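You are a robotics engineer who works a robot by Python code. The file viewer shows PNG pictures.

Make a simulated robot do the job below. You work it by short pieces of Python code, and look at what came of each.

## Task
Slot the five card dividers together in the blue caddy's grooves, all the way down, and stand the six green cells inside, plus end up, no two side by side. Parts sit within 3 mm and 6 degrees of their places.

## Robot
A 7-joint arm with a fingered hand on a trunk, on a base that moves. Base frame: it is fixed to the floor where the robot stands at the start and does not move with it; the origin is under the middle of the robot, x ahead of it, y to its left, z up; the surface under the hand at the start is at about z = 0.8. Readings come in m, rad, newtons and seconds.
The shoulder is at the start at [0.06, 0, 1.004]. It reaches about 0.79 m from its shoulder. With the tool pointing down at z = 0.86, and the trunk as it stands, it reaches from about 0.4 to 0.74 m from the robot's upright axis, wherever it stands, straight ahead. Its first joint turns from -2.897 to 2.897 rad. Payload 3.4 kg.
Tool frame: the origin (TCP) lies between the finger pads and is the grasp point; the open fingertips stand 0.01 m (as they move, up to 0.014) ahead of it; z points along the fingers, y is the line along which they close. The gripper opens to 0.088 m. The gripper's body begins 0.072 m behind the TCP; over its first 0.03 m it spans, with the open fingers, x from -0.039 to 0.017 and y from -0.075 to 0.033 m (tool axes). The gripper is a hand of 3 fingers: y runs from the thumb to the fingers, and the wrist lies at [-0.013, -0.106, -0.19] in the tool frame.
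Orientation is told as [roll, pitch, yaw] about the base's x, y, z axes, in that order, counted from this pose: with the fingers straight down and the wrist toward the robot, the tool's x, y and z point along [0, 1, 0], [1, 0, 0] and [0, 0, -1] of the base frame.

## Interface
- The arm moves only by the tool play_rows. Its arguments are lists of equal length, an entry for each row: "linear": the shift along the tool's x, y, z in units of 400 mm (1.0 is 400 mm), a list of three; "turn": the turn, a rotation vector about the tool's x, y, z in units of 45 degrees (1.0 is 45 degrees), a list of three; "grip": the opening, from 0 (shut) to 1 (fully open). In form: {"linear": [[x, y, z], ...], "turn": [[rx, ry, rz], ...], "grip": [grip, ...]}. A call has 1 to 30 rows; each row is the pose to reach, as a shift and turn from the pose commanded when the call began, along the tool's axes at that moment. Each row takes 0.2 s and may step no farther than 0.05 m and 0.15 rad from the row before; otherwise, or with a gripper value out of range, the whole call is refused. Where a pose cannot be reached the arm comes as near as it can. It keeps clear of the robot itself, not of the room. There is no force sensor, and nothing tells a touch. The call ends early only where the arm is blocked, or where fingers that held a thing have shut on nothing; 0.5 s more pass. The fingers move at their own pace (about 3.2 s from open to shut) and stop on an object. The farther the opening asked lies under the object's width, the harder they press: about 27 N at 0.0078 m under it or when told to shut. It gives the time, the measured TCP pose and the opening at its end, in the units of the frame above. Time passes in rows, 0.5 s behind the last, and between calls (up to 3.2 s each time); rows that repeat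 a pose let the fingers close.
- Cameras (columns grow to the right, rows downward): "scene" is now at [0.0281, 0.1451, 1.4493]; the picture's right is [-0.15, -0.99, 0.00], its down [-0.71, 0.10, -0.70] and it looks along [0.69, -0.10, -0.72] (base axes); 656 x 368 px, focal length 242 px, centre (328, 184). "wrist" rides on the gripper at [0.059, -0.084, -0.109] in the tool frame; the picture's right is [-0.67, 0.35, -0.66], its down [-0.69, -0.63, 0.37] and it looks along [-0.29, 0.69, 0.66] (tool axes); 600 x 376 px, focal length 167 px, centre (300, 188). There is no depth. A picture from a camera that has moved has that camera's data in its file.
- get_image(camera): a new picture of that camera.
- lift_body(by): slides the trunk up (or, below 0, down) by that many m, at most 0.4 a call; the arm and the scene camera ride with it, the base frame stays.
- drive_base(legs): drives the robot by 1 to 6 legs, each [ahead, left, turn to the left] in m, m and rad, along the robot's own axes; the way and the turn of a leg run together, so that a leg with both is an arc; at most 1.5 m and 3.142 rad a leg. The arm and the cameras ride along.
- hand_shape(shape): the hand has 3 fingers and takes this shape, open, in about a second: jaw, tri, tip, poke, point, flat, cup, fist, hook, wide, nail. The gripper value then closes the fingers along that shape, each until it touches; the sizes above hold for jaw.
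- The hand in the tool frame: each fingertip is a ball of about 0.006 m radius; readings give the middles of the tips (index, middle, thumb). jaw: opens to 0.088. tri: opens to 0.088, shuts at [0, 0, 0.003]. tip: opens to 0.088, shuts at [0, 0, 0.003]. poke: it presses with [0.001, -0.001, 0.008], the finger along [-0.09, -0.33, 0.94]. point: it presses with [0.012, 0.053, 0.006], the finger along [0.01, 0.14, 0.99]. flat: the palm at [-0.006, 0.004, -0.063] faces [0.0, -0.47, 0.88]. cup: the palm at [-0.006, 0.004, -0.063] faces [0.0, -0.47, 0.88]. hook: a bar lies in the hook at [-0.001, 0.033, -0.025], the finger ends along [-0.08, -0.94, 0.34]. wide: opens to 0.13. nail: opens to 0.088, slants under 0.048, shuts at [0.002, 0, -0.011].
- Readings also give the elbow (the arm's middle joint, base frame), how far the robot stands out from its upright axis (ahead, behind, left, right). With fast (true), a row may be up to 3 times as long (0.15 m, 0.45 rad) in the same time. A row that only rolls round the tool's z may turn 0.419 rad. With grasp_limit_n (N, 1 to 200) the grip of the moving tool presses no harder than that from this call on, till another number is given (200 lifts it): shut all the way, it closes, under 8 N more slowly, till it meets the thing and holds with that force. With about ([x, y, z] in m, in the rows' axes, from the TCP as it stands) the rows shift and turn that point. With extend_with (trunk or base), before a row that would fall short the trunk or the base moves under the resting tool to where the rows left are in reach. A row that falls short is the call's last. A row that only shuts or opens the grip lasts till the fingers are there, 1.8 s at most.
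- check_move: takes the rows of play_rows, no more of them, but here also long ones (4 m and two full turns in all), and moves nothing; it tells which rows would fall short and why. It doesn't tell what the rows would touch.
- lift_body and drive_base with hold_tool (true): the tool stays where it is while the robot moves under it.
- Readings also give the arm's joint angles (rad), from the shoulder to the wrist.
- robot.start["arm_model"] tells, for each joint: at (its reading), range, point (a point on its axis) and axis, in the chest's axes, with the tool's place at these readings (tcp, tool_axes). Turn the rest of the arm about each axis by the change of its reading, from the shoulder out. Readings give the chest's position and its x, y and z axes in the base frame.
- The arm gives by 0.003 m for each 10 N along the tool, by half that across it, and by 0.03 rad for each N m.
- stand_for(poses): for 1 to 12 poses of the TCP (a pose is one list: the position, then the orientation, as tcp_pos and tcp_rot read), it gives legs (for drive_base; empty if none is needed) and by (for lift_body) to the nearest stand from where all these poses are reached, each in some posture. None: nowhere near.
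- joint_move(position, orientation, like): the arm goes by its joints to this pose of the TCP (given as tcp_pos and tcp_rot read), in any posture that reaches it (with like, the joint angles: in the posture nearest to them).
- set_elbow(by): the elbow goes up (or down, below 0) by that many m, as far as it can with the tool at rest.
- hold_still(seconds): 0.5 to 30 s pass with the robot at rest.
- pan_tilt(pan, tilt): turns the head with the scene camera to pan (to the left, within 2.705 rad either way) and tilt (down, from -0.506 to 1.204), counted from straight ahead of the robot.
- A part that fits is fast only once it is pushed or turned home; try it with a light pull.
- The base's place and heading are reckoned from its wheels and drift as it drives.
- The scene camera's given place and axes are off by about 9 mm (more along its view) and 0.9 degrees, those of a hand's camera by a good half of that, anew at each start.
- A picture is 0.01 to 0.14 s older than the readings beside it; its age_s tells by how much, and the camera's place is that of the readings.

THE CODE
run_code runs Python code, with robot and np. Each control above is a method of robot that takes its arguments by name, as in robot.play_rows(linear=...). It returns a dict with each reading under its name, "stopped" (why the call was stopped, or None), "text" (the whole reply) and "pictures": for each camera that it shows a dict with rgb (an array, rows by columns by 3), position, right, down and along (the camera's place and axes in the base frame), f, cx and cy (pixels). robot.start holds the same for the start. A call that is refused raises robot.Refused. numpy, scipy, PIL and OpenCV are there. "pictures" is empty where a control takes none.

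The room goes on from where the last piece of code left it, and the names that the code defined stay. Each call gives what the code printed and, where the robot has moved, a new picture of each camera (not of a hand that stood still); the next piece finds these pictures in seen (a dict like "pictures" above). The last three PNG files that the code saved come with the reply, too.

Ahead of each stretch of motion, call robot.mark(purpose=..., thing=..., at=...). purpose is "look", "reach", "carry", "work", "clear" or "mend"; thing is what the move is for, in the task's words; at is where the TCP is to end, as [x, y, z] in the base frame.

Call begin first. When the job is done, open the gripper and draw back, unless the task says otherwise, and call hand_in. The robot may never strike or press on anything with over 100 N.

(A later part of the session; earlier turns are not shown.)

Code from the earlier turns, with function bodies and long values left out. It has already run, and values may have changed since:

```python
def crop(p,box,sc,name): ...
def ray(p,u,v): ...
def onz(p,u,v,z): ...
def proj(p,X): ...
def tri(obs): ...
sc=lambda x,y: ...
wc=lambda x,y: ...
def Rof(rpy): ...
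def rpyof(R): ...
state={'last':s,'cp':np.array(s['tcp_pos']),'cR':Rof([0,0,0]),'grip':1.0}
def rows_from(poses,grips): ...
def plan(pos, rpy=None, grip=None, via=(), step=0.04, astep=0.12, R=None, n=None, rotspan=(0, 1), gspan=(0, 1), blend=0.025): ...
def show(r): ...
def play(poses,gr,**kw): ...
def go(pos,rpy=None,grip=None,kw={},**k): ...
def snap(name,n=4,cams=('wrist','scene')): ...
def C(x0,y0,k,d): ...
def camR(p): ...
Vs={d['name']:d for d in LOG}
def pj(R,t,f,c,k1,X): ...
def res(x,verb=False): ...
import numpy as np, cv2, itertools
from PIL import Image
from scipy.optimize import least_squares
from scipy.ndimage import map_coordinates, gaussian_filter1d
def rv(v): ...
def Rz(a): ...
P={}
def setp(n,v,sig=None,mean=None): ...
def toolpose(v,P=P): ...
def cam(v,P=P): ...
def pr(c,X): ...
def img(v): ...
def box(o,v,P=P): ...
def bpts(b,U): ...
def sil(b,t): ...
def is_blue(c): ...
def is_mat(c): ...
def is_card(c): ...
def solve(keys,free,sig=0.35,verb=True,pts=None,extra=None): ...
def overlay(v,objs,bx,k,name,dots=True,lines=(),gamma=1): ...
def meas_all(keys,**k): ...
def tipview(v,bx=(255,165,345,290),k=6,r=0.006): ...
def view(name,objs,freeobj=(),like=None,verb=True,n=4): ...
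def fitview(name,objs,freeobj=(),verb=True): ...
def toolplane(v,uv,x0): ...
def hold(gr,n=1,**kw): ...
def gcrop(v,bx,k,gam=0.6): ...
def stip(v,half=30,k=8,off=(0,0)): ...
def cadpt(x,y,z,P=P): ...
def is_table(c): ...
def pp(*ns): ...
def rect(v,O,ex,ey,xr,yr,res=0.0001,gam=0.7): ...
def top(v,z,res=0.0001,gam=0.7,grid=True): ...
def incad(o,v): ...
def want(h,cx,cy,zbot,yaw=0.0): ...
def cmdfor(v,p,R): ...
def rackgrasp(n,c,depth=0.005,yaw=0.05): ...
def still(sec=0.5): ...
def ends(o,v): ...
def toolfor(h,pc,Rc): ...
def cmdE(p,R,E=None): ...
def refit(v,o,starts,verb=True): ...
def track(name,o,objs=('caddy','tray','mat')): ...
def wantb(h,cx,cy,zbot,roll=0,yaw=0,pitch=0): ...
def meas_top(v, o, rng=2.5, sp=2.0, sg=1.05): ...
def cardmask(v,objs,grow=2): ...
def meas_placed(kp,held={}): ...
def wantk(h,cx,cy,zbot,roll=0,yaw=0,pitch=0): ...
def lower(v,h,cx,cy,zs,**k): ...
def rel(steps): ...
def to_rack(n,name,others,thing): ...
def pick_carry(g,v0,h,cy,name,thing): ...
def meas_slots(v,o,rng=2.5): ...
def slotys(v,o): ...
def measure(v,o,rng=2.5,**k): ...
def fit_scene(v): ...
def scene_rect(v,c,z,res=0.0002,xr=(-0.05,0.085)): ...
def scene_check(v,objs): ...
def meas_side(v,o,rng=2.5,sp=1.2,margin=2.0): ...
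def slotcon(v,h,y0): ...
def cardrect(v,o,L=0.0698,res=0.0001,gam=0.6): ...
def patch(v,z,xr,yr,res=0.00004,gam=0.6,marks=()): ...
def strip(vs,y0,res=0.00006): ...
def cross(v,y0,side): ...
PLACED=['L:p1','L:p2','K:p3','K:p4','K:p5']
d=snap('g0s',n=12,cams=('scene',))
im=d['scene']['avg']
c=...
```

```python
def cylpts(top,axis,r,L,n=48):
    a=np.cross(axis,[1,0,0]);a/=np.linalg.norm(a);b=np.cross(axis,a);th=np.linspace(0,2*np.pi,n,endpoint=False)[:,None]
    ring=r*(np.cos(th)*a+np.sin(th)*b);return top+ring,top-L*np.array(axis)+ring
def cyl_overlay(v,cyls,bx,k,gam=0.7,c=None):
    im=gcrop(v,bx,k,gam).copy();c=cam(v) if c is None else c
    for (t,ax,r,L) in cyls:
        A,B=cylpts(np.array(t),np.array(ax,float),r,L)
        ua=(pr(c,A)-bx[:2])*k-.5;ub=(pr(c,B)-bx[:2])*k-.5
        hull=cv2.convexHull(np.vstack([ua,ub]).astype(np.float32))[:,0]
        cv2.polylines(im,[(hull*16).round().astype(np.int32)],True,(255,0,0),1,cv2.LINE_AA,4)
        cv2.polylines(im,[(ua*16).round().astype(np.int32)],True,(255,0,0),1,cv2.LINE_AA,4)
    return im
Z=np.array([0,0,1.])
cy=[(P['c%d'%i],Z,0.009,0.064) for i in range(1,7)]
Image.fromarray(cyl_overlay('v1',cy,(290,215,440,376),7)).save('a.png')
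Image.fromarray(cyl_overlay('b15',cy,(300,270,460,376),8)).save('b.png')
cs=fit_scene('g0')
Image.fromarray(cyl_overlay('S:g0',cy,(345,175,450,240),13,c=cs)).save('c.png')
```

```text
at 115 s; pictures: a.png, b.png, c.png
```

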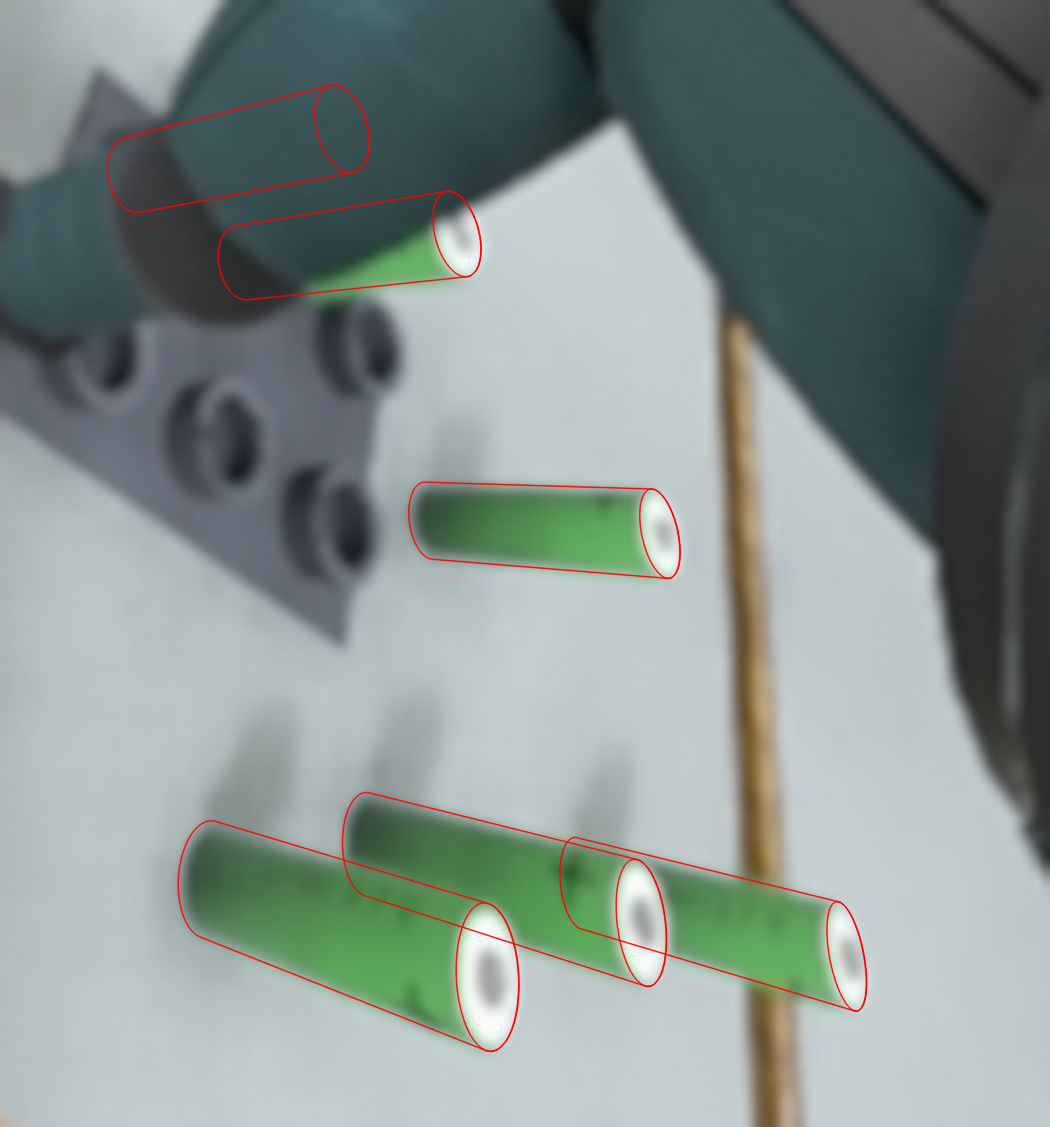

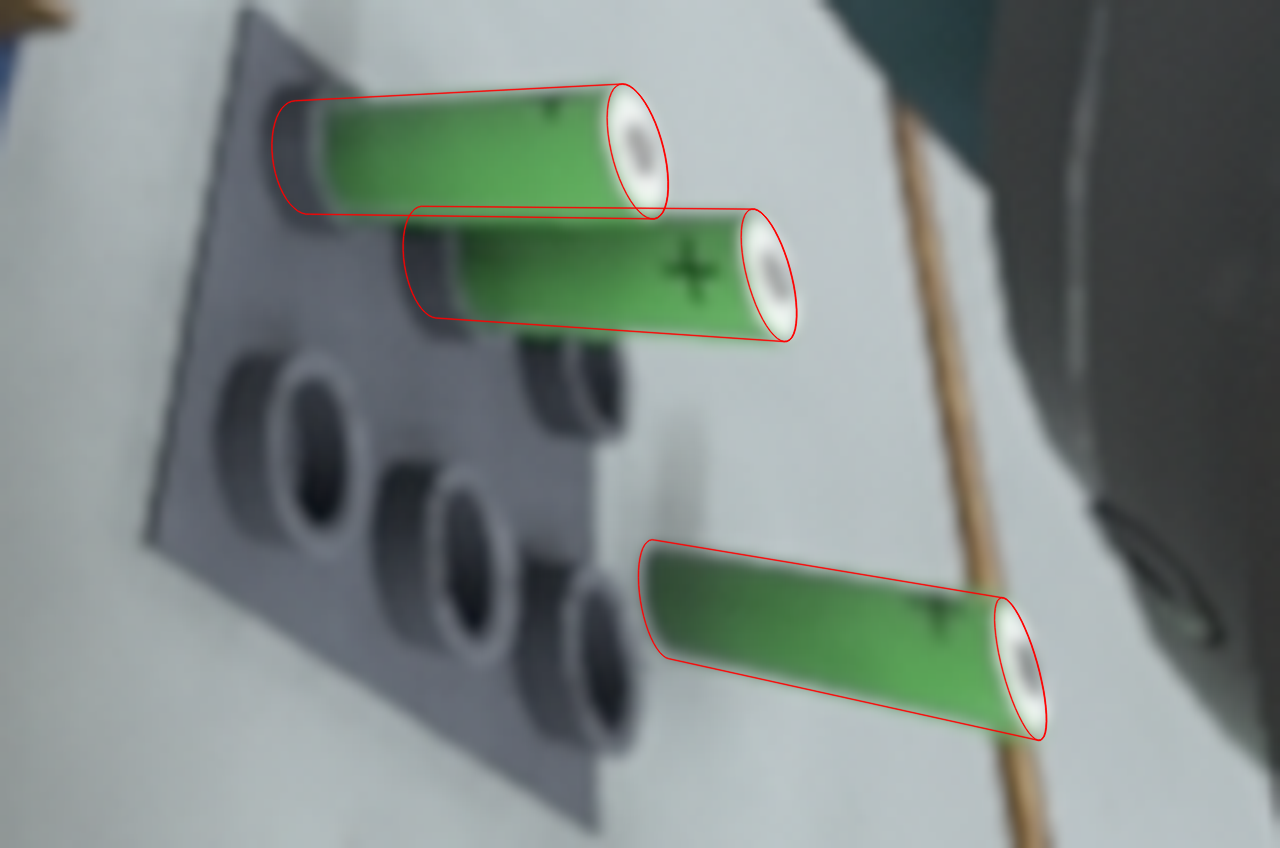

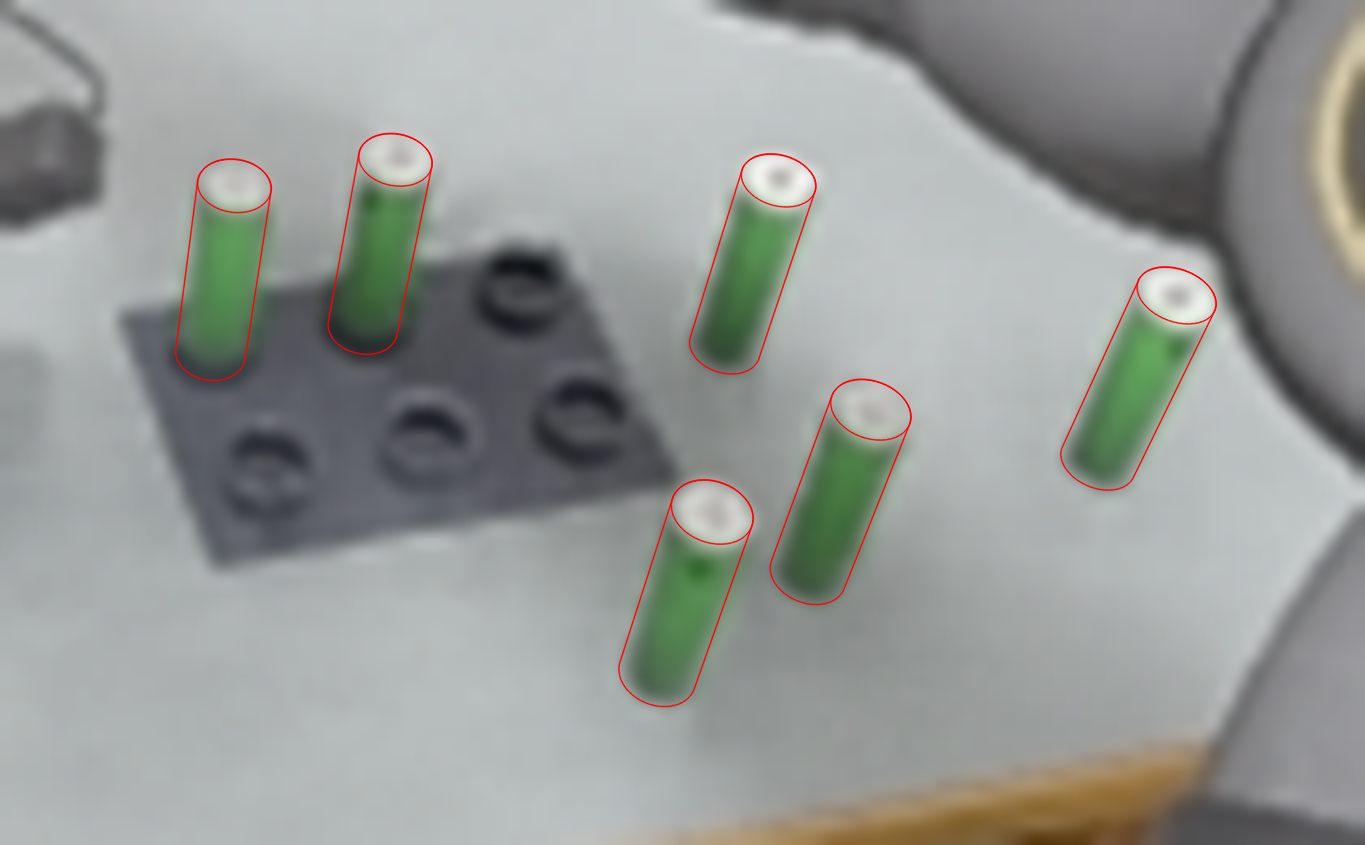

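```python
YC=np.pi/2+P['cad'][2]
def graspcmd(top,yaw,depth=0.004,err=np.array([0.4,-0.8,-2.0])*1e-3,off=(-0.002,-0.0003)):
    R=Rof([0,0,yaw]);return np.array(top)-[0,0,depth]-R@np.array([off[0],off[1],0])-err,R
for i,yaw in [(1,0.9),(2,YC),(3,YC),(4,YC),(5,YC),(6,YC),(4,1.0),(6,1.0)]:
    p,R=graspcmd(P['c%d'%i],yaw)
    pl=plan(p,R=R,grip=0.38,via=[state['cp']+[0,0,0.05],p+[0,0,0.05]])
    r=robot.check_move(**rows_from(*pl));print(i,yaw,len(pl[0]),r['text'][:300])
Image.fromarray(np.hstack([top('v1',0.003,grid=False,res=0.00015),top('a1',0.003,grid=False,res=0.00015)])).save('a.png')
print(robot.start['arm_model'].keys() if hasattr(robot.start['arm_model'],'keys') else robot.start['arm_model'])
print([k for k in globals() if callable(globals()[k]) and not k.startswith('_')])
```

```text
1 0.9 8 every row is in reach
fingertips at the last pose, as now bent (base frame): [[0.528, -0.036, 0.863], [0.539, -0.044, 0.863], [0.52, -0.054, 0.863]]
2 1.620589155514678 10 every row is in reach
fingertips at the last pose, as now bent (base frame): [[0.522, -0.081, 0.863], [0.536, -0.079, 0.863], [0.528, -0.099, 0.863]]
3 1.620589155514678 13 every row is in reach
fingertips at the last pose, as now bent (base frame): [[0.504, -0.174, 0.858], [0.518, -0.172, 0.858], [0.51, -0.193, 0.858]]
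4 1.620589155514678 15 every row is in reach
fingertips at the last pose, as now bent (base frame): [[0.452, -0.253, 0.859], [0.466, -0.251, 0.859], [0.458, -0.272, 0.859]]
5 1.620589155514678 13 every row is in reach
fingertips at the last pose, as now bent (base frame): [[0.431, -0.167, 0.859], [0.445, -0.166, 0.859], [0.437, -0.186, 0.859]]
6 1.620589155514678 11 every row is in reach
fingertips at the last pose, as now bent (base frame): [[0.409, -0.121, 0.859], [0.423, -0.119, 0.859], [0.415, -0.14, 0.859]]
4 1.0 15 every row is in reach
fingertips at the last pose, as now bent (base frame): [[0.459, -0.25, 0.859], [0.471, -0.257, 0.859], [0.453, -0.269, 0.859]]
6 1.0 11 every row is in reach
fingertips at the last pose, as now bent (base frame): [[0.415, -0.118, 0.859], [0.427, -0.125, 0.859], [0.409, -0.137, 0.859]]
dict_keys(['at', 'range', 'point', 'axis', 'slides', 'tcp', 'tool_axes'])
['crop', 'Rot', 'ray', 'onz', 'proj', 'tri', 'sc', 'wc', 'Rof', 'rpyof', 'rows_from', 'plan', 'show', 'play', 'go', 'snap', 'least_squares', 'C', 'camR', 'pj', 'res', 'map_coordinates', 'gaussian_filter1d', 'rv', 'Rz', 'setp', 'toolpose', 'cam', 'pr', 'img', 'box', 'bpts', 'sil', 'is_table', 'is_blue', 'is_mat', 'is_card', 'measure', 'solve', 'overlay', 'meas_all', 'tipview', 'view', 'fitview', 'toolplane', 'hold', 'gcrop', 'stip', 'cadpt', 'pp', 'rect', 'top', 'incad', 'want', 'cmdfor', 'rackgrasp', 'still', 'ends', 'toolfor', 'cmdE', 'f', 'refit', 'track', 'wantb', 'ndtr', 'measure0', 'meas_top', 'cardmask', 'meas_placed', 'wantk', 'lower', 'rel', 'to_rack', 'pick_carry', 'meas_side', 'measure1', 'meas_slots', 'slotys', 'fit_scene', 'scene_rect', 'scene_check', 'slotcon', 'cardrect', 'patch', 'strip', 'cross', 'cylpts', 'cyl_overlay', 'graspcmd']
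at 115 s; pictures: scene, wrist, a.png
```

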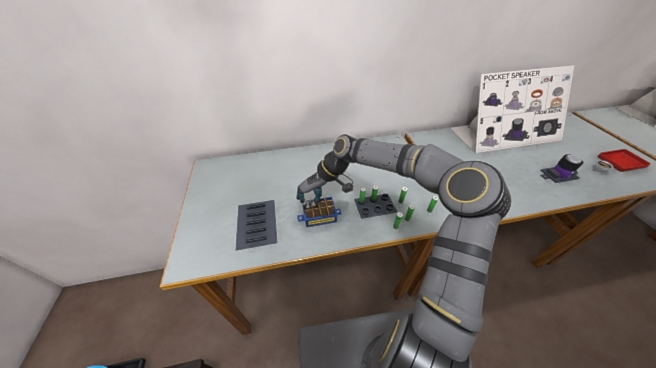

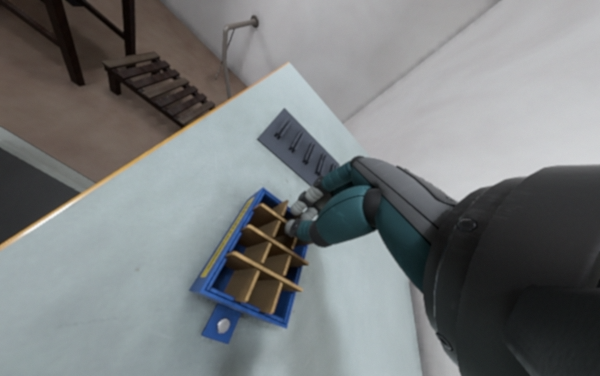

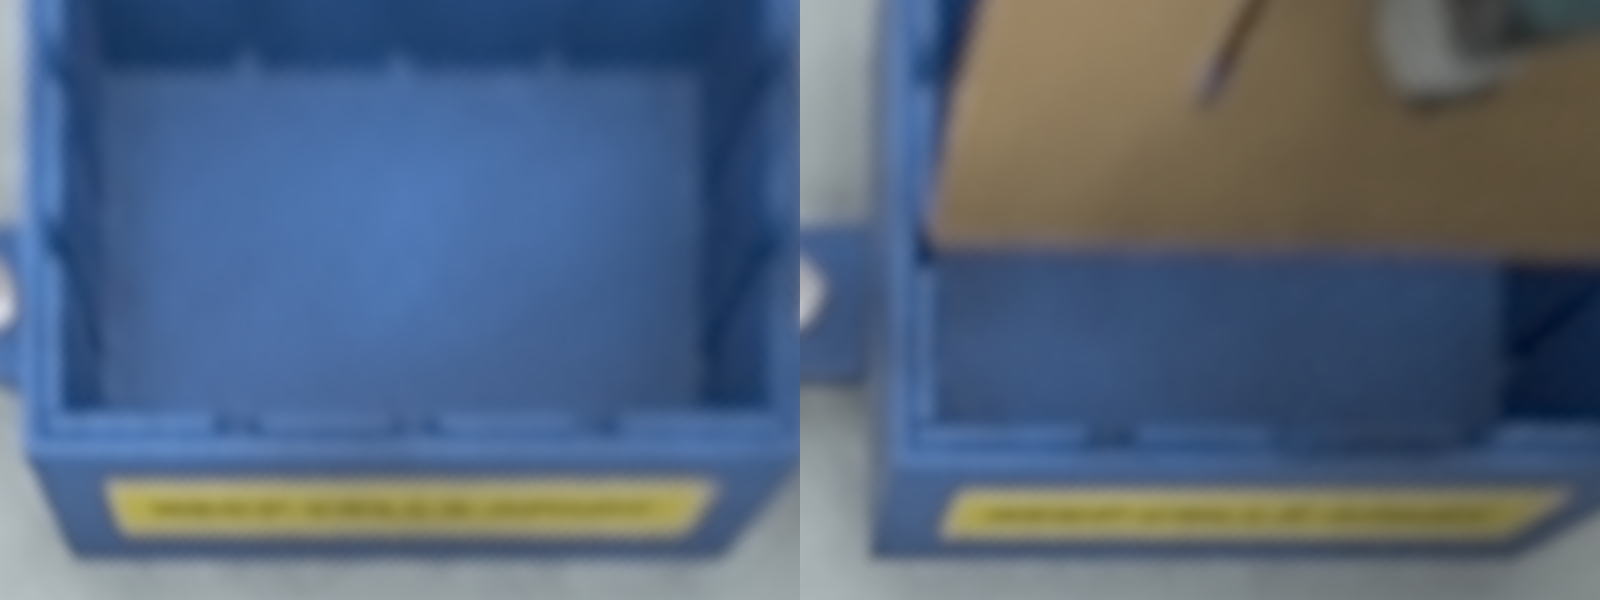

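```python
def chain(*segs):
    # several plan() calls joined into one list of rows
    keep=dict(state);poses=[];gr=[]
    for s_ in segs:
        a,b=plan(**s_);poses+=a;gr+=b
        state['cp'],state['cR'],state['grip']=a[-1][0],a[-1][1],b[-1]
    state.update(keep);return poses,gr
p,R=graspcmd(P['c1'],0.95)
up=state['cp']+[0,0,0.045]
pl=chain(dict(pos=p+[0,0,0.022],R=R,grip=0.37,via=[up,p+[0,0,0.045]],step=0.035,gspan=(0.1,0.8),rotspan=(0.1,0.9),astep=0.13),dict(pos=p,n=3))
for (q,Rq),g in zip(*pl): print(q.round(4),rpyof(Rq).round(2),round(g,2))
robot.mark(purpose='reach',thing='green cell',at=[float(x) for x in p])
play(*pl)
view('g1',['caddy','tray'],verb=False);pp('v_g1')
Image.fromarray(cyl_overlay('g1',cy,(200,150,400,350),5)).save('a.png')
```

```text
[0.4955 0.1245 0.8835] [ 0.02 -0.02  1.51] 0.08
[0.4964 0.1196 0.9055] [ 0.02 -0.01  1.46] 0.11
[0.5009 0.0939 0.912 ] [ 0.02 -0.01  1.37] 0.16
[0.5062 0.0636 0.9121] [ 0.01 -0.01  1.28] 0.22
[0.5116 0.0324 0.9123] [ 0.01 -0.    1.18] 0.27
[0.5169 0.0022 0.9124] [ 0.01 -0.    1.09] 0.33
[ 0.5217 -0.0253  0.9125] [ 0. -0.  1.] 0.37
[ 0.5253 -0.0454  0.9061] [0.   0.   0.95] 0.37
[ 0.5254 -0.0462  0.8896] [0.   0.   0.95] 0.37
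[ 0.5254 -0.0462  0.8831] [0.   0.   0.95] 0.37
[ 0.5254 -0.0462  0.8741] [0.   0.   0.95] 0.37
[ 0.5254 -0.0462  0.8676] [0.   0.   0.95] 0.37
t 117.5 stopped None pos [0.5262, -0.0467, 0.8651] rot [0.001, 0.003, 0.949] w 0.0313 cmd [ 0.5254 -0.0462  0.8676] [0.   0.   0.95]
   tips [[0.0053, 0.0222, 0.0028], [-0.0086, 0.0229, 0.0028], [0.0004, -0.0231, 0.0026]] q [1.084, 0.864, 1.061, 1.639, -0.173, 0.756, -1.148] chest [0.0003, 0.0006, 1.0065]
reading-cmd [ 1.  -0.6 -1.4 -1.9  2.6 -1. ]
v_g1 [1.2, -0.0, -2.2, -2.5, 4.4, 0.0]
at 117 s; pictures: scene, wrist, a.png
```

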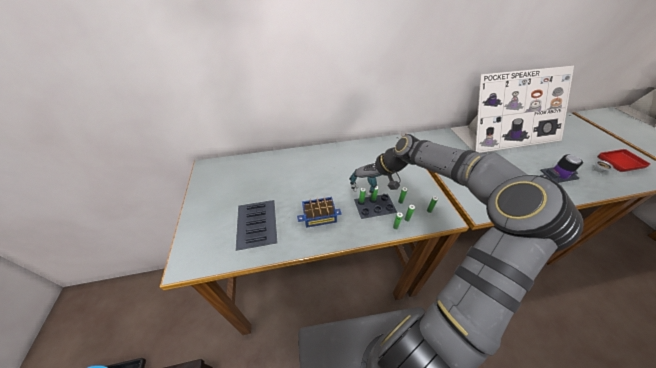

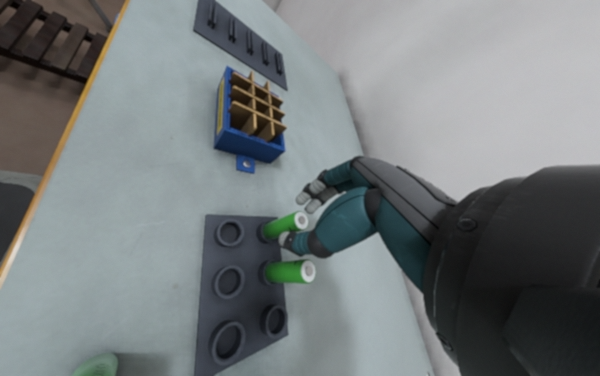

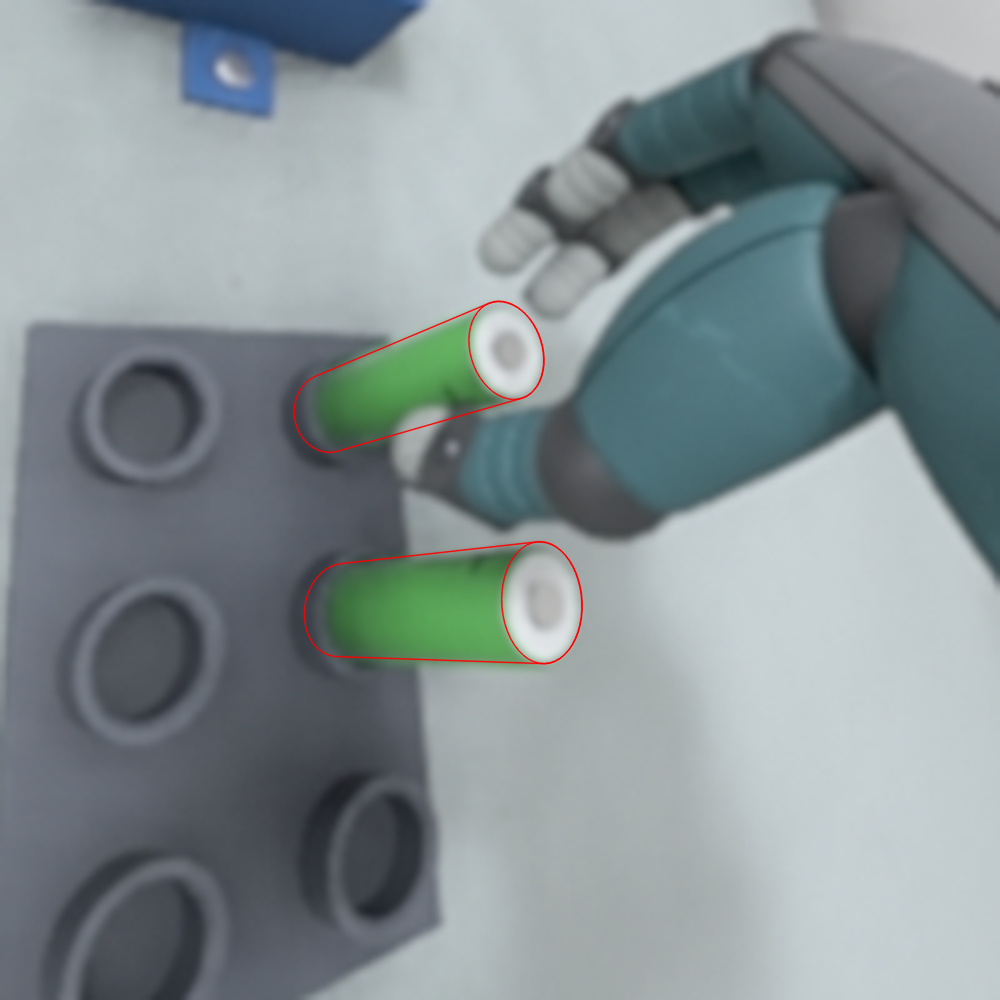

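```python
CL=0.064;CR=0.009
def cyl_samples(c,T,ax,r,L):
    # silhouette sample points (3D) and a 3D point just inside for each
    d=c[1]-T;dp=d-ax*(d@ax);D=np.linalg.norm(dp);e1=dp/D;e2=np.cross(ax,e1);t0=np.arccos(r/D)
    X=[];Tn=[];kind=[]
    for sg in(-1,1):
        for s_ in np.linspace(0.05,0.95,22):
            X.append(T-ax*L*s_+r*(np.cos(t0)*e1+sg*np.sin(t0)*e2));Tn.append(ax);kind.append(0)
    for t in np.linspace(-t0,t0,17)[1:-1]:
        X.append(T-ax*L+r*(np.cos(t)*e1+np.sin(t)*e2));Tn.append(-np.sin(t)*e1+np.cos(t)*e2);kind.append(1)
    for t in np.linspace(-t0,t0,17)[3:-3]:
        X.append(T+r*(np.cos(t)*e1+np.sin(t)*e2));Tn.append(-np.sin(t)*e1+np.cos(t)*e2);kind.append(2)
    X=np.array(X);Tn=np.array(Tn);u=pr(c,X);tt=pr(c,X+1e-4*Tn)-u;n=np.c_[tt[:,1],-tt[:,0]];n/=np.linalg.norm(n,axis=1)[:,None]
    kind=np.array(kind);mid=pr(c,T-ax*L*0.5);cb=pr(c,T-ax*L);ct=pr(c,T)
    ref=np.where((kind==0)[:,None],u-mid,np.where((kind==1)[:,None],u-cb,ct-u))
    n*=np.sign((n*ref).sum(1))[:,None]
    return u,n,kind
def green_edges(I,u,n,rng):
    s_=np.arange(-rng-3,rng+3.01,0.1);U=u[:,None]+s_[None,:,None]*n[:,None]-.5
    c=cv2.remap(I,U[...,0].astype(np.float32),U[...,1].astype(np.float32),cv2.INTER_CUBIC)
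    g=c[...,1]-.5*(c[...,0]+c[...,2]);tg=c[...,1]-np.maximum(c[...,0],c[...,2])
    out=np.full(len(u),np.nan)
    for i in range(len(u)):
        dg=-gaussian_filter1d(g[i],8,order=1);dg[np.abs(s_)>rng]=-1;k=int(np.argmax(dg))
        if abs(s_[k])>rng-0.15: continue
        a,b=k-25,k+25
        if tg[i,a]<10 or tg[i,b]>0.45*tg[i,a]: continue
        h=.5*(g[i,a]+g[i,b]);j=a+np.argmax(g[i,a:b]<h);out[i]=s_[j]-.05
    return out
def axof(q): a=np.array([q[0],q[1],1.]);return a/np.linalg.norm(a)
def fitcyl(v,x0,sig,mask=None,kinds=(0,1,2),c=None,rngs=(4,2.5,1.5),start=None):
    # x = top(3), tilt(2), r, L
    c=cam(v) if c is None else c;I=img(v);x0=np.array(x0,float);x=x0.copy() if start is None else np.array(start,float);sig=np.array(sig)
    for rng in rngs:
        u,n,kind=cyl_samples(c,x[:3],axof(x[3:5]),x[5],x[6]);o=green_edges(I,u,n,rng);ok=np.isfinite(o)&np.isin(kind,kinds)
        m=u+np.nan_to_num(o)[:,None]*n
        if mask is not None: ok&=np.array([cv2.pointPolygonTest(mask,(float(a),float(b)),False)<0 for a,b in u])
        def f_(y):
            xx=x0+y*sig;uu,_,_=cyl_samples(c,xx[:3],axof(xx[3:5]),xx[5],xx[6]);e=((uu-m)*n).sum(1)[ok]/(0.2*rng)
            return np.r_[np.sign(e)*np.sqrt(np.log1p(e*e)),y]
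        sol=least_squares(f_,(x-x0)/sig);x=x0+sol.x*sig
    uu,_,_=cyl_samples(c,x[:3],axof(x[3:5]),x[5],x[6]);e=((uu-m)*n).sum(1)[ok]
    return x,m[ok],(int(ok.sum()),[int((ok&(kind==k)).sum()) for k in range(3)],round(float(np.median(np.abs(e))),2),round(float(np.exp(-e*e/.3).sum()),1))
def showcyl(v,xs,ms,bx,k,c=None):
    im=cyl_overlay(v,[(x[:3],axof(x[3:5]),x[5],x[6]) for x in xs],bx,k,c=c)
    for m in ms:
        for q in (m-bx[:2])*k: cv2.circle(im,(int(q[0]),int(q[1])),2,(255,255,0),-1)
    return im
def intool(v,X): p,R=toolpose(v);return (X-p)@R
xs=[];ms=[]
for i in(1,2):
    x,m,inf=fitcyl('g1',np.r_[P['c%d'%i],0,0,CR,CL],[.003,.003,.001,.03,.03,.0005,.0001],kinds=(0,2));xs.append(x);ms.append(m)
    print(i,(x*1e3).round(1),inf,(intool('g1',x[:3])*1e3).round(1))
Image.fromarray(showcyl('g1',xs,ms,(245,190,335,290),10)).save('a.png')
for v,i in[('b15',3),('b10',3),('a3',3),('v1',3),('v1',6)]:
    x,m,inf=fitcyl(v,np.r_[P['c%d'%i],0,0,CR,CL],[.0005,.0005,.003,.0001,.0001,.001,.003]);print(v,i,(x*1e3).round(1),inf,'bottom',round((x[2]-x[6])*1e3,1))
```

```text
1 [527.4 -48.5 869.4 -17.6 -17.6   8.3  64. ] (46, [35, 0, 11], 0.17, 32.1) [-2.  -1.5 -4. ]
2 [529.6 -91.  869.1   1.   -6.6   8.4  64. ] (54, [43, 0, 11], 0.2, 39.3) [-28.5 -34.7  -3.6]
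b15 3 [ 511.3 -183.2  864.5   -0.     0.     8.    61.6] (68, [42, 15, 11], 0.22, 51.8) bottom 802.9
b10 3 [ 511.4 -183.2  864.7   -0.    -0.     7.9   61.5] (68, [42, 15, 11], 0.16, 53.6) bottom 803.2
a3 3 [ 511.2 -183.3  864.5   -0.    -0.     7.8   61.2] (68, [42, 15, 11], 0.23, 50.3) bottom 803.3
v1 3 [ 511.1 -183.4  864.4   -0.    -0.     7.5   59.9] (67, [43, 13, 11], 0.18, 51.8) bottom 804.5
v1 6 [ 415.8 -130.2  865.5    0.     0.     8.4   61.1] (61, [35, 15, 11], 0.13, 48.8) bottom 804.4
at 117 s; pictures: a.png
```

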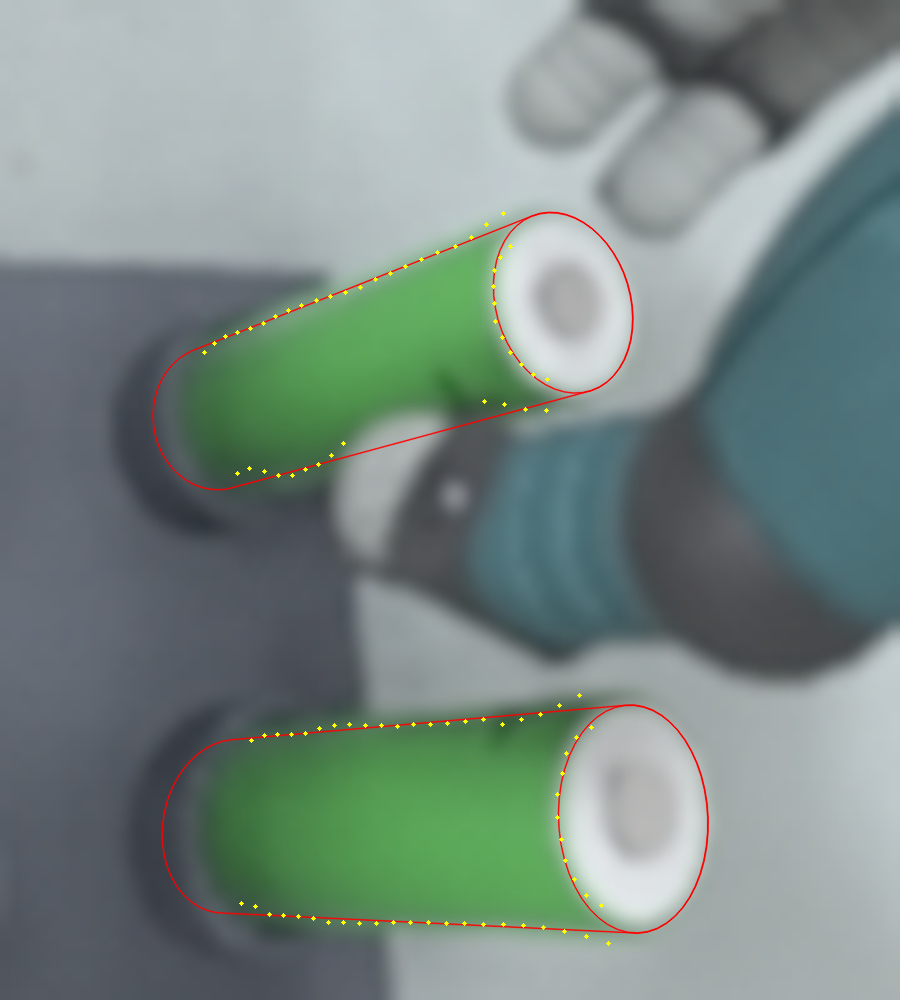

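```python
_ge=green_edges
def green_edges(I,u,n,rng): return _ge(I,u-0.75*n,n,rng)
hold(0,1,grasp_limit_n=8)
view('g2',['caddy','tray'],verb=False);pp('v_g2')
x,m,inf=fitcyl('g2',np.r_[P['c1'],0,0,CR,CL],[.003,.003,.0003,.03,.03,.0001,.0001],kinds=(0,2))
print((x*1e3).round(1),inf,(intool('g2',x[:3])*1e3).round(1))
Image.fromarray(showcyl('g2',[x],[m],(245,190,335,270),12)).save('a.png')
```

```text
t 119.2 stopped None pos [0.526, -0.0467, 0.8651] rot [0.002, 0.005, 0.949] w 0.0114 cmd [ 0.5254 -0.0462  0.8676] [0.   0.   0.95]
   tips [[0.0051, 0.0113, 0.0029], [-0.0106, 0.0144, 0.0026], [-0.0003, -0.0111, 0.0023]] q [1.084, 0.864, 1.061, 1.639, -0.173, 0.756, -1.148] chest [0.0003, 0.0006, 1.0065]
reading-cmd [ 0.9 -0.6 -1.4 -2.9  4.5 -1. ]
v_g2 [1.2, -0.0, -2.3, -3.2, 6.1, 0.1]
[ 5.276e+02 -4.820e+01  8.696e+02  3.000e-01 -5.500e+00  9.000e+00
  6.400e+01] (33, [33, 0, 0], 0.14, 27.2) [-2.  -1.1 -4.3]
at 119 s; pictures: scene, wrist, a.png
```

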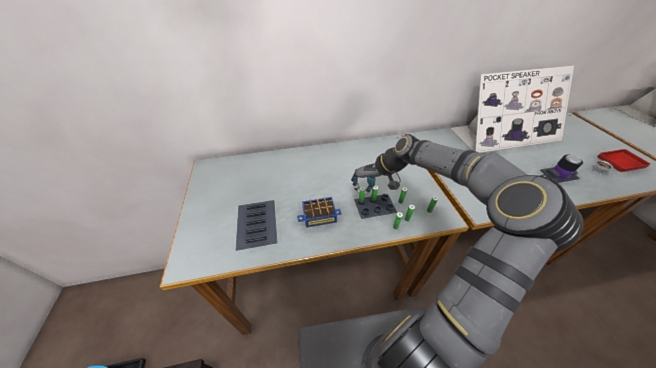

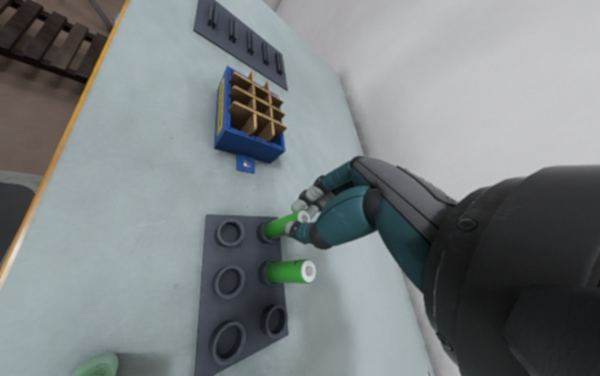

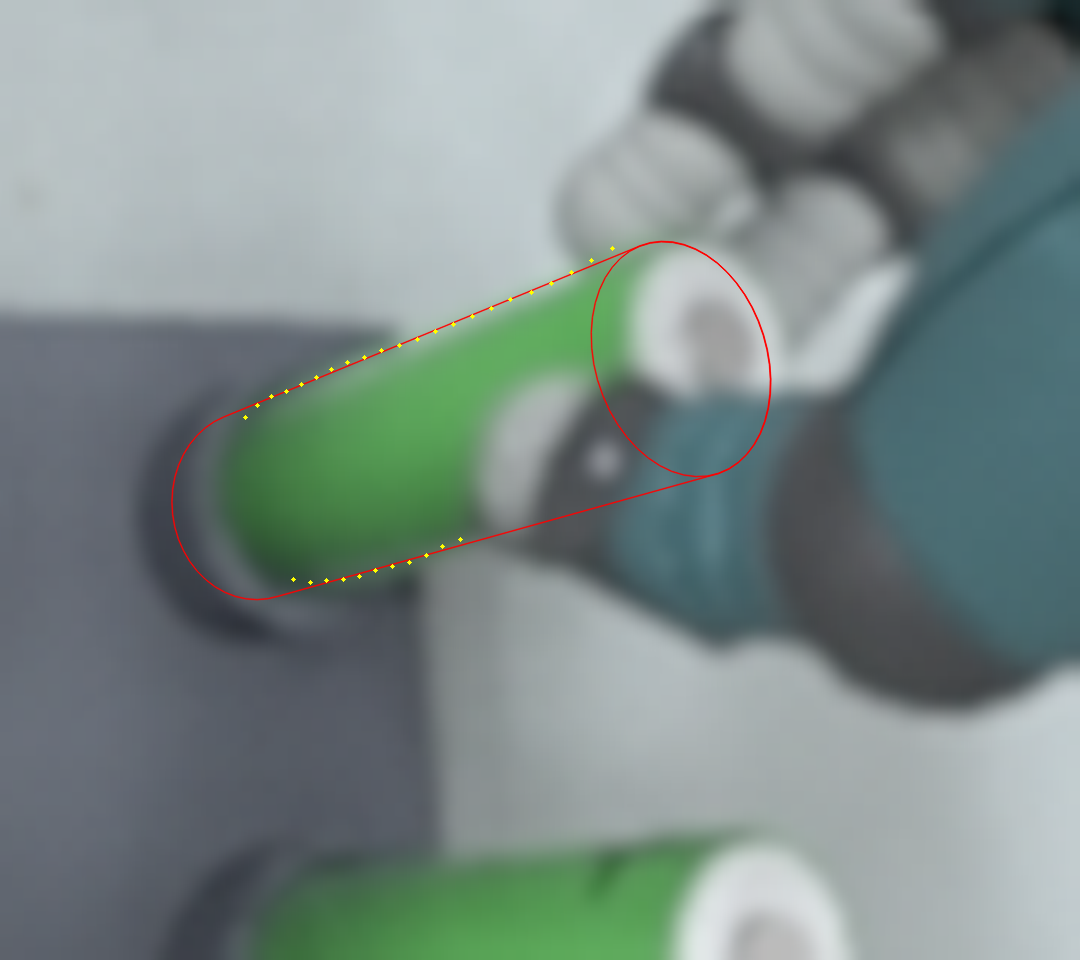

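```python
ERR=np.array([0.4,-0.8,-2.0])*1e-3
SL=[(0.0227,-0.03405),(-0.0227,-0.03405),(0,-0.01135),(0.0227,0.01135),(-0.0227,0.01135),(0,0.03405)]
R=Rof([0,0,YC])
p=cadpt(*SL[0],0.052+0.008+0.060)-R@np.array([-0.003,0.0,0])-ERR
c0=state['cp']
pl=plan(p,R=R,via=[np.r_[c0[:2],0.94],np.r_[p[:2],0.94]],step=0.025,rotspan=(0.2,0.9),astep=0.13,blend=0.035)
for (q,Rq),g in zip(*pl): print(q.round(4),rpyof(Rq).round(2),round(g,2))
robot.mark(purpose='carry',thing='green cell',at=[float(x) for x in p-[0,0,0.057]])
play(*pl)
view('g3',['caddy','mat'],verb=False);pp('v_g3')
Image.fromarray(gcrop('g3',(200,170,340,290),8,0.7)).save('a.png')
Image.fromarray(gcrop('S:g3',(280,150,380,240),10,0.8)).save('b.png')
```

```text
[ 0.5254 -0.0462  0.8794] [0.   0.   0.95] 0.0
[ 0.5254 -0.0462  0.8956] [0.   0.   0.95] 0.0
[ 0.5253 -0.0452  0.9151] [0.   0.   1.01] 0.0
[ 0.5247 -0.0347  0.9335] [0.   0.   1.12] 0.0
[ 0.5235 -0.0132  0.9399] [0.   0.   1.24] 0.0
[0.5222 0.0096 0.94  ] [0.   0.   1.36] 0.0
[0.5209 0.0313 0.94  ] [0.   0.   1.47] 0.0
[0.5198 0.0508 0.94  ] [0.   0.   1.57] 0.0
[0.519  0.065  0.9354] [0.   0.   1.62] 0.0
[0.519  0.0656 0.9237] [0.   0.   1.62] 0.0
t 121.7 stopped None pos [0.5194, 0.0629, 0.9225] rot [-0.002, 0.002, 1.621] w 0.0102 cmd [0.519  0.0656 0.9237] [0.    0.    1.621]
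   tips [[0.0044, 0.0097, 0.003], [-0.0094, 0.0131, 0.0033], [0.0001, -0.0127, 0.0034]] q [0.77, 0.953, 1.169, 1.342, -0.22, 1.23, -1.419] chest [0.0004, 0.0006, 1.0065]
reading-cmd [ 1.  -2.5 -1.  -1.9 -2.1  0.4]
v_g3 [0.2, -1.9, -0.7, -3.2, -0.2, 1.0]
at 122 s; pictures: scene, wrist, a.png, b.png
```

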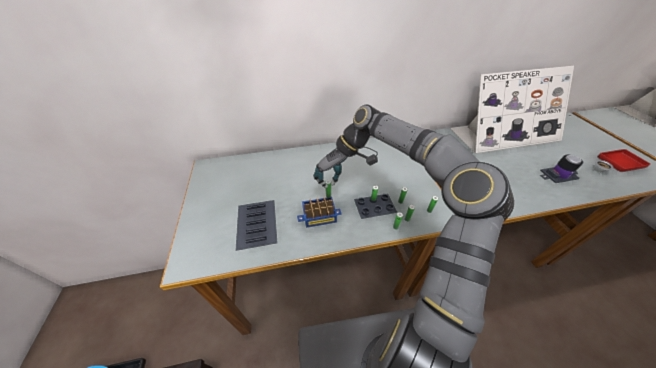

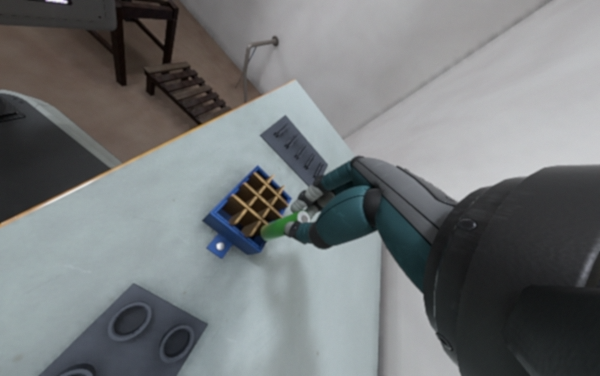

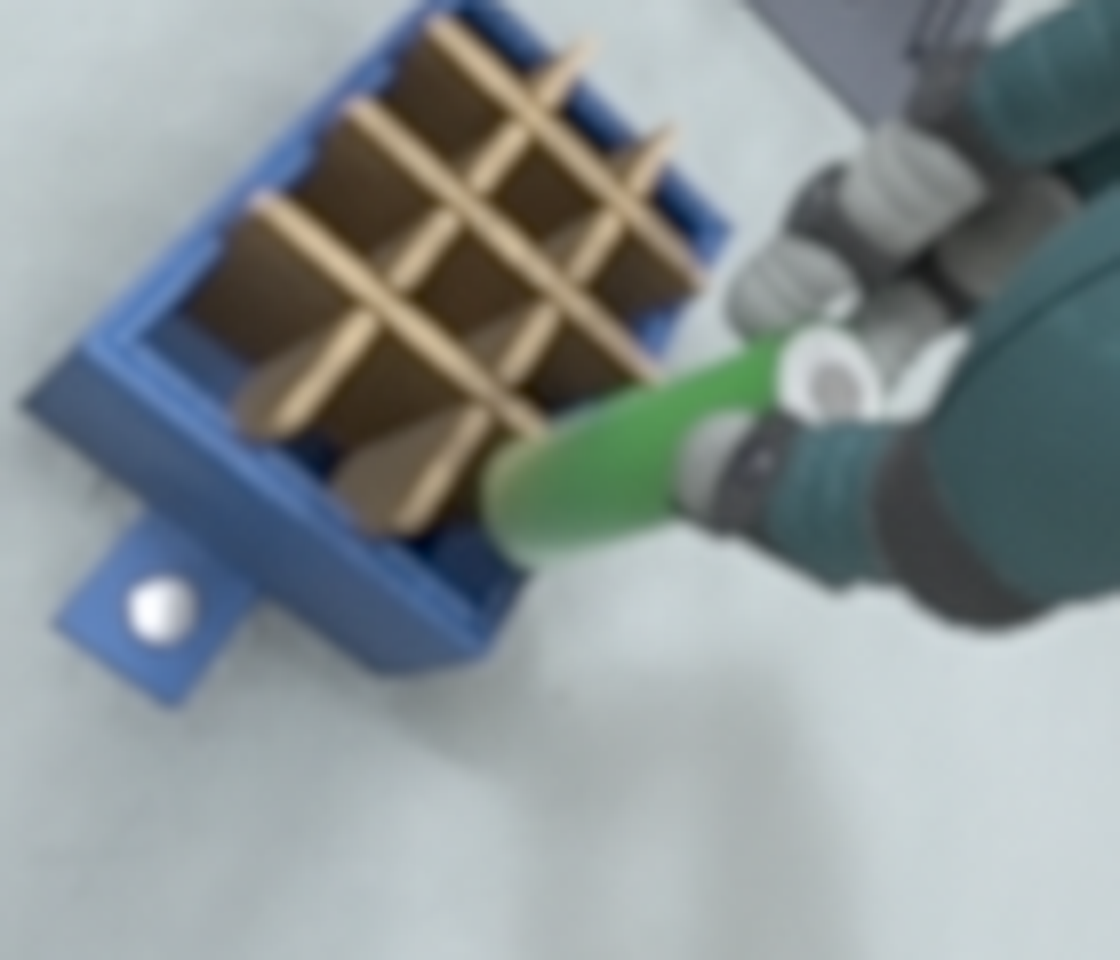

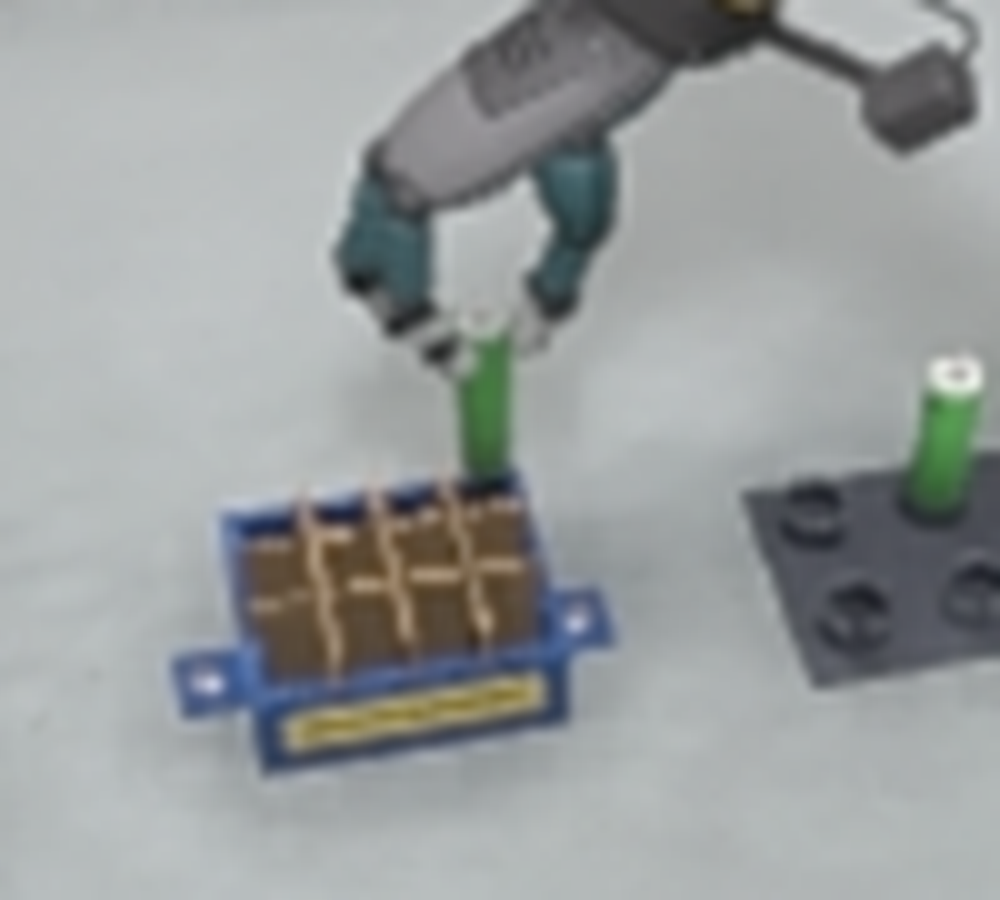

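```python
def green_edges(I,u,n,rng):
    s_=np.arange(-rng-3,rng+3.01,0.1);U=u[:,None]+s_[None,:,None]*n[:,None]-.5
    c=cv2.remap(I,U[...,0].astype(np.float32),U[...,1].astype(np.float32),cv2.INTER_CUBIC)
    g=c[...,1]-.5*(c[...,0]+c[...,2]);out=np.full(len(u),np.nan)
    for i in range(len(u)):
        d=gaussian_filter1d(c[i],4,axis=0,order=1);dg=np.sqrt((d**2).sum(1)+4*(d[:,1]-.5*(d[:,0]+d[:,2]))**2)
        dg[np.abs(s_)>rng]=-1;k=int(np.argmax(dg))
        if abs(s_[k])>rng-0.15 or dg[k]<1.2: continue
        a,b=k-22,k+22
        if g[i,a]<9 or c[i,a,1]<c[i,a,0]-2 or c[i,a,1]<c[i,a,2]+5 or c[i,b,1]-max(c[i,b,0],c[i,b,2])>12: continue
        out[i]=s_[k]
    return out
THUMB=np.array([(283,229),(284,223),(289,219.5),(297,220.5),(315,221),(330,250),(300,246),(284,238)],np.float32)
def cadc(X): return ((X-cadpt(0,0,0))@Rz(P['cad'][2])*1e3).round(1)
def cellfit(v,tz=-0.004,sz=0.0004,verb=True,scene=True,kinds=(0,1,2),starts=None):
    p,R=toolpose(v);best=None
    for a,b in starts or [(0,0),(.05,0),(-.05,0),(0,.05),(0,-.05),(.05,.05),(-.05,.05),(.05,-.05),(-.05,-.05)]:
        x0=np.r_[p+R@np.array([-0.0035,0.0005,tz]),0,0,CR,CL];st=x0.copy();st[3:5]=a,b
        x,m,inf=fitcyl(v,x0,[.002,.002,sz,.2,.2,.0003,.0001],mask=THUMB,start=st,rngs=(3,2,1.3),kinds=kinds)
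        if best is None or inf[3]>best[2][3]: best=(x,m,inf)
    x,m,inf=best;B=x[:3]-axof(x[3:5])*x[6]
    print(v,inf,'tool top',(intool(v,x[:3])*1e3).round(1),'bot',(intool(v,B)*1e3).round(1),'| caddy top',cadc(x[:3]),'bot',cadc(B),'tilt',x[3:5].round(3),'r',round(x[5]*1e3,2))
    A=showcyl(v,[x],[m],(240,190,325,265),10)
    if scene:
        cs=fit_scene(v);u=pr(cs,x[:3]).astype(int);bx=(u[0]-16,u[1]-8,u[0]+16,u[1]+29)
        S=showcyl('S:'+v,[x],[],bx,20,c=cs);A=np.hstack([A[:740],S])
    Image.fromarray(A).save('a.png')
    return intool(v,x[:3]),intool(v,B)
hT,hB=cellfit('g3')
overlay('g3',['caddy']+PLACED,(200,160,300,260),10,'b.png',gamma=0.7)
```

```text
g3 (46, [28, 13, 5], 0.16, 34.5) tool top [-4.8  1.1 -4. ] bot [-2.8  0.1 59.9] | caddy top [ 24.3 -34.1 125.3] bot [ 22.3 -35.2  61.3] tilt [0.029 0.02 ] r 8.91
at 122 s; pictures: a.png, b.png
```

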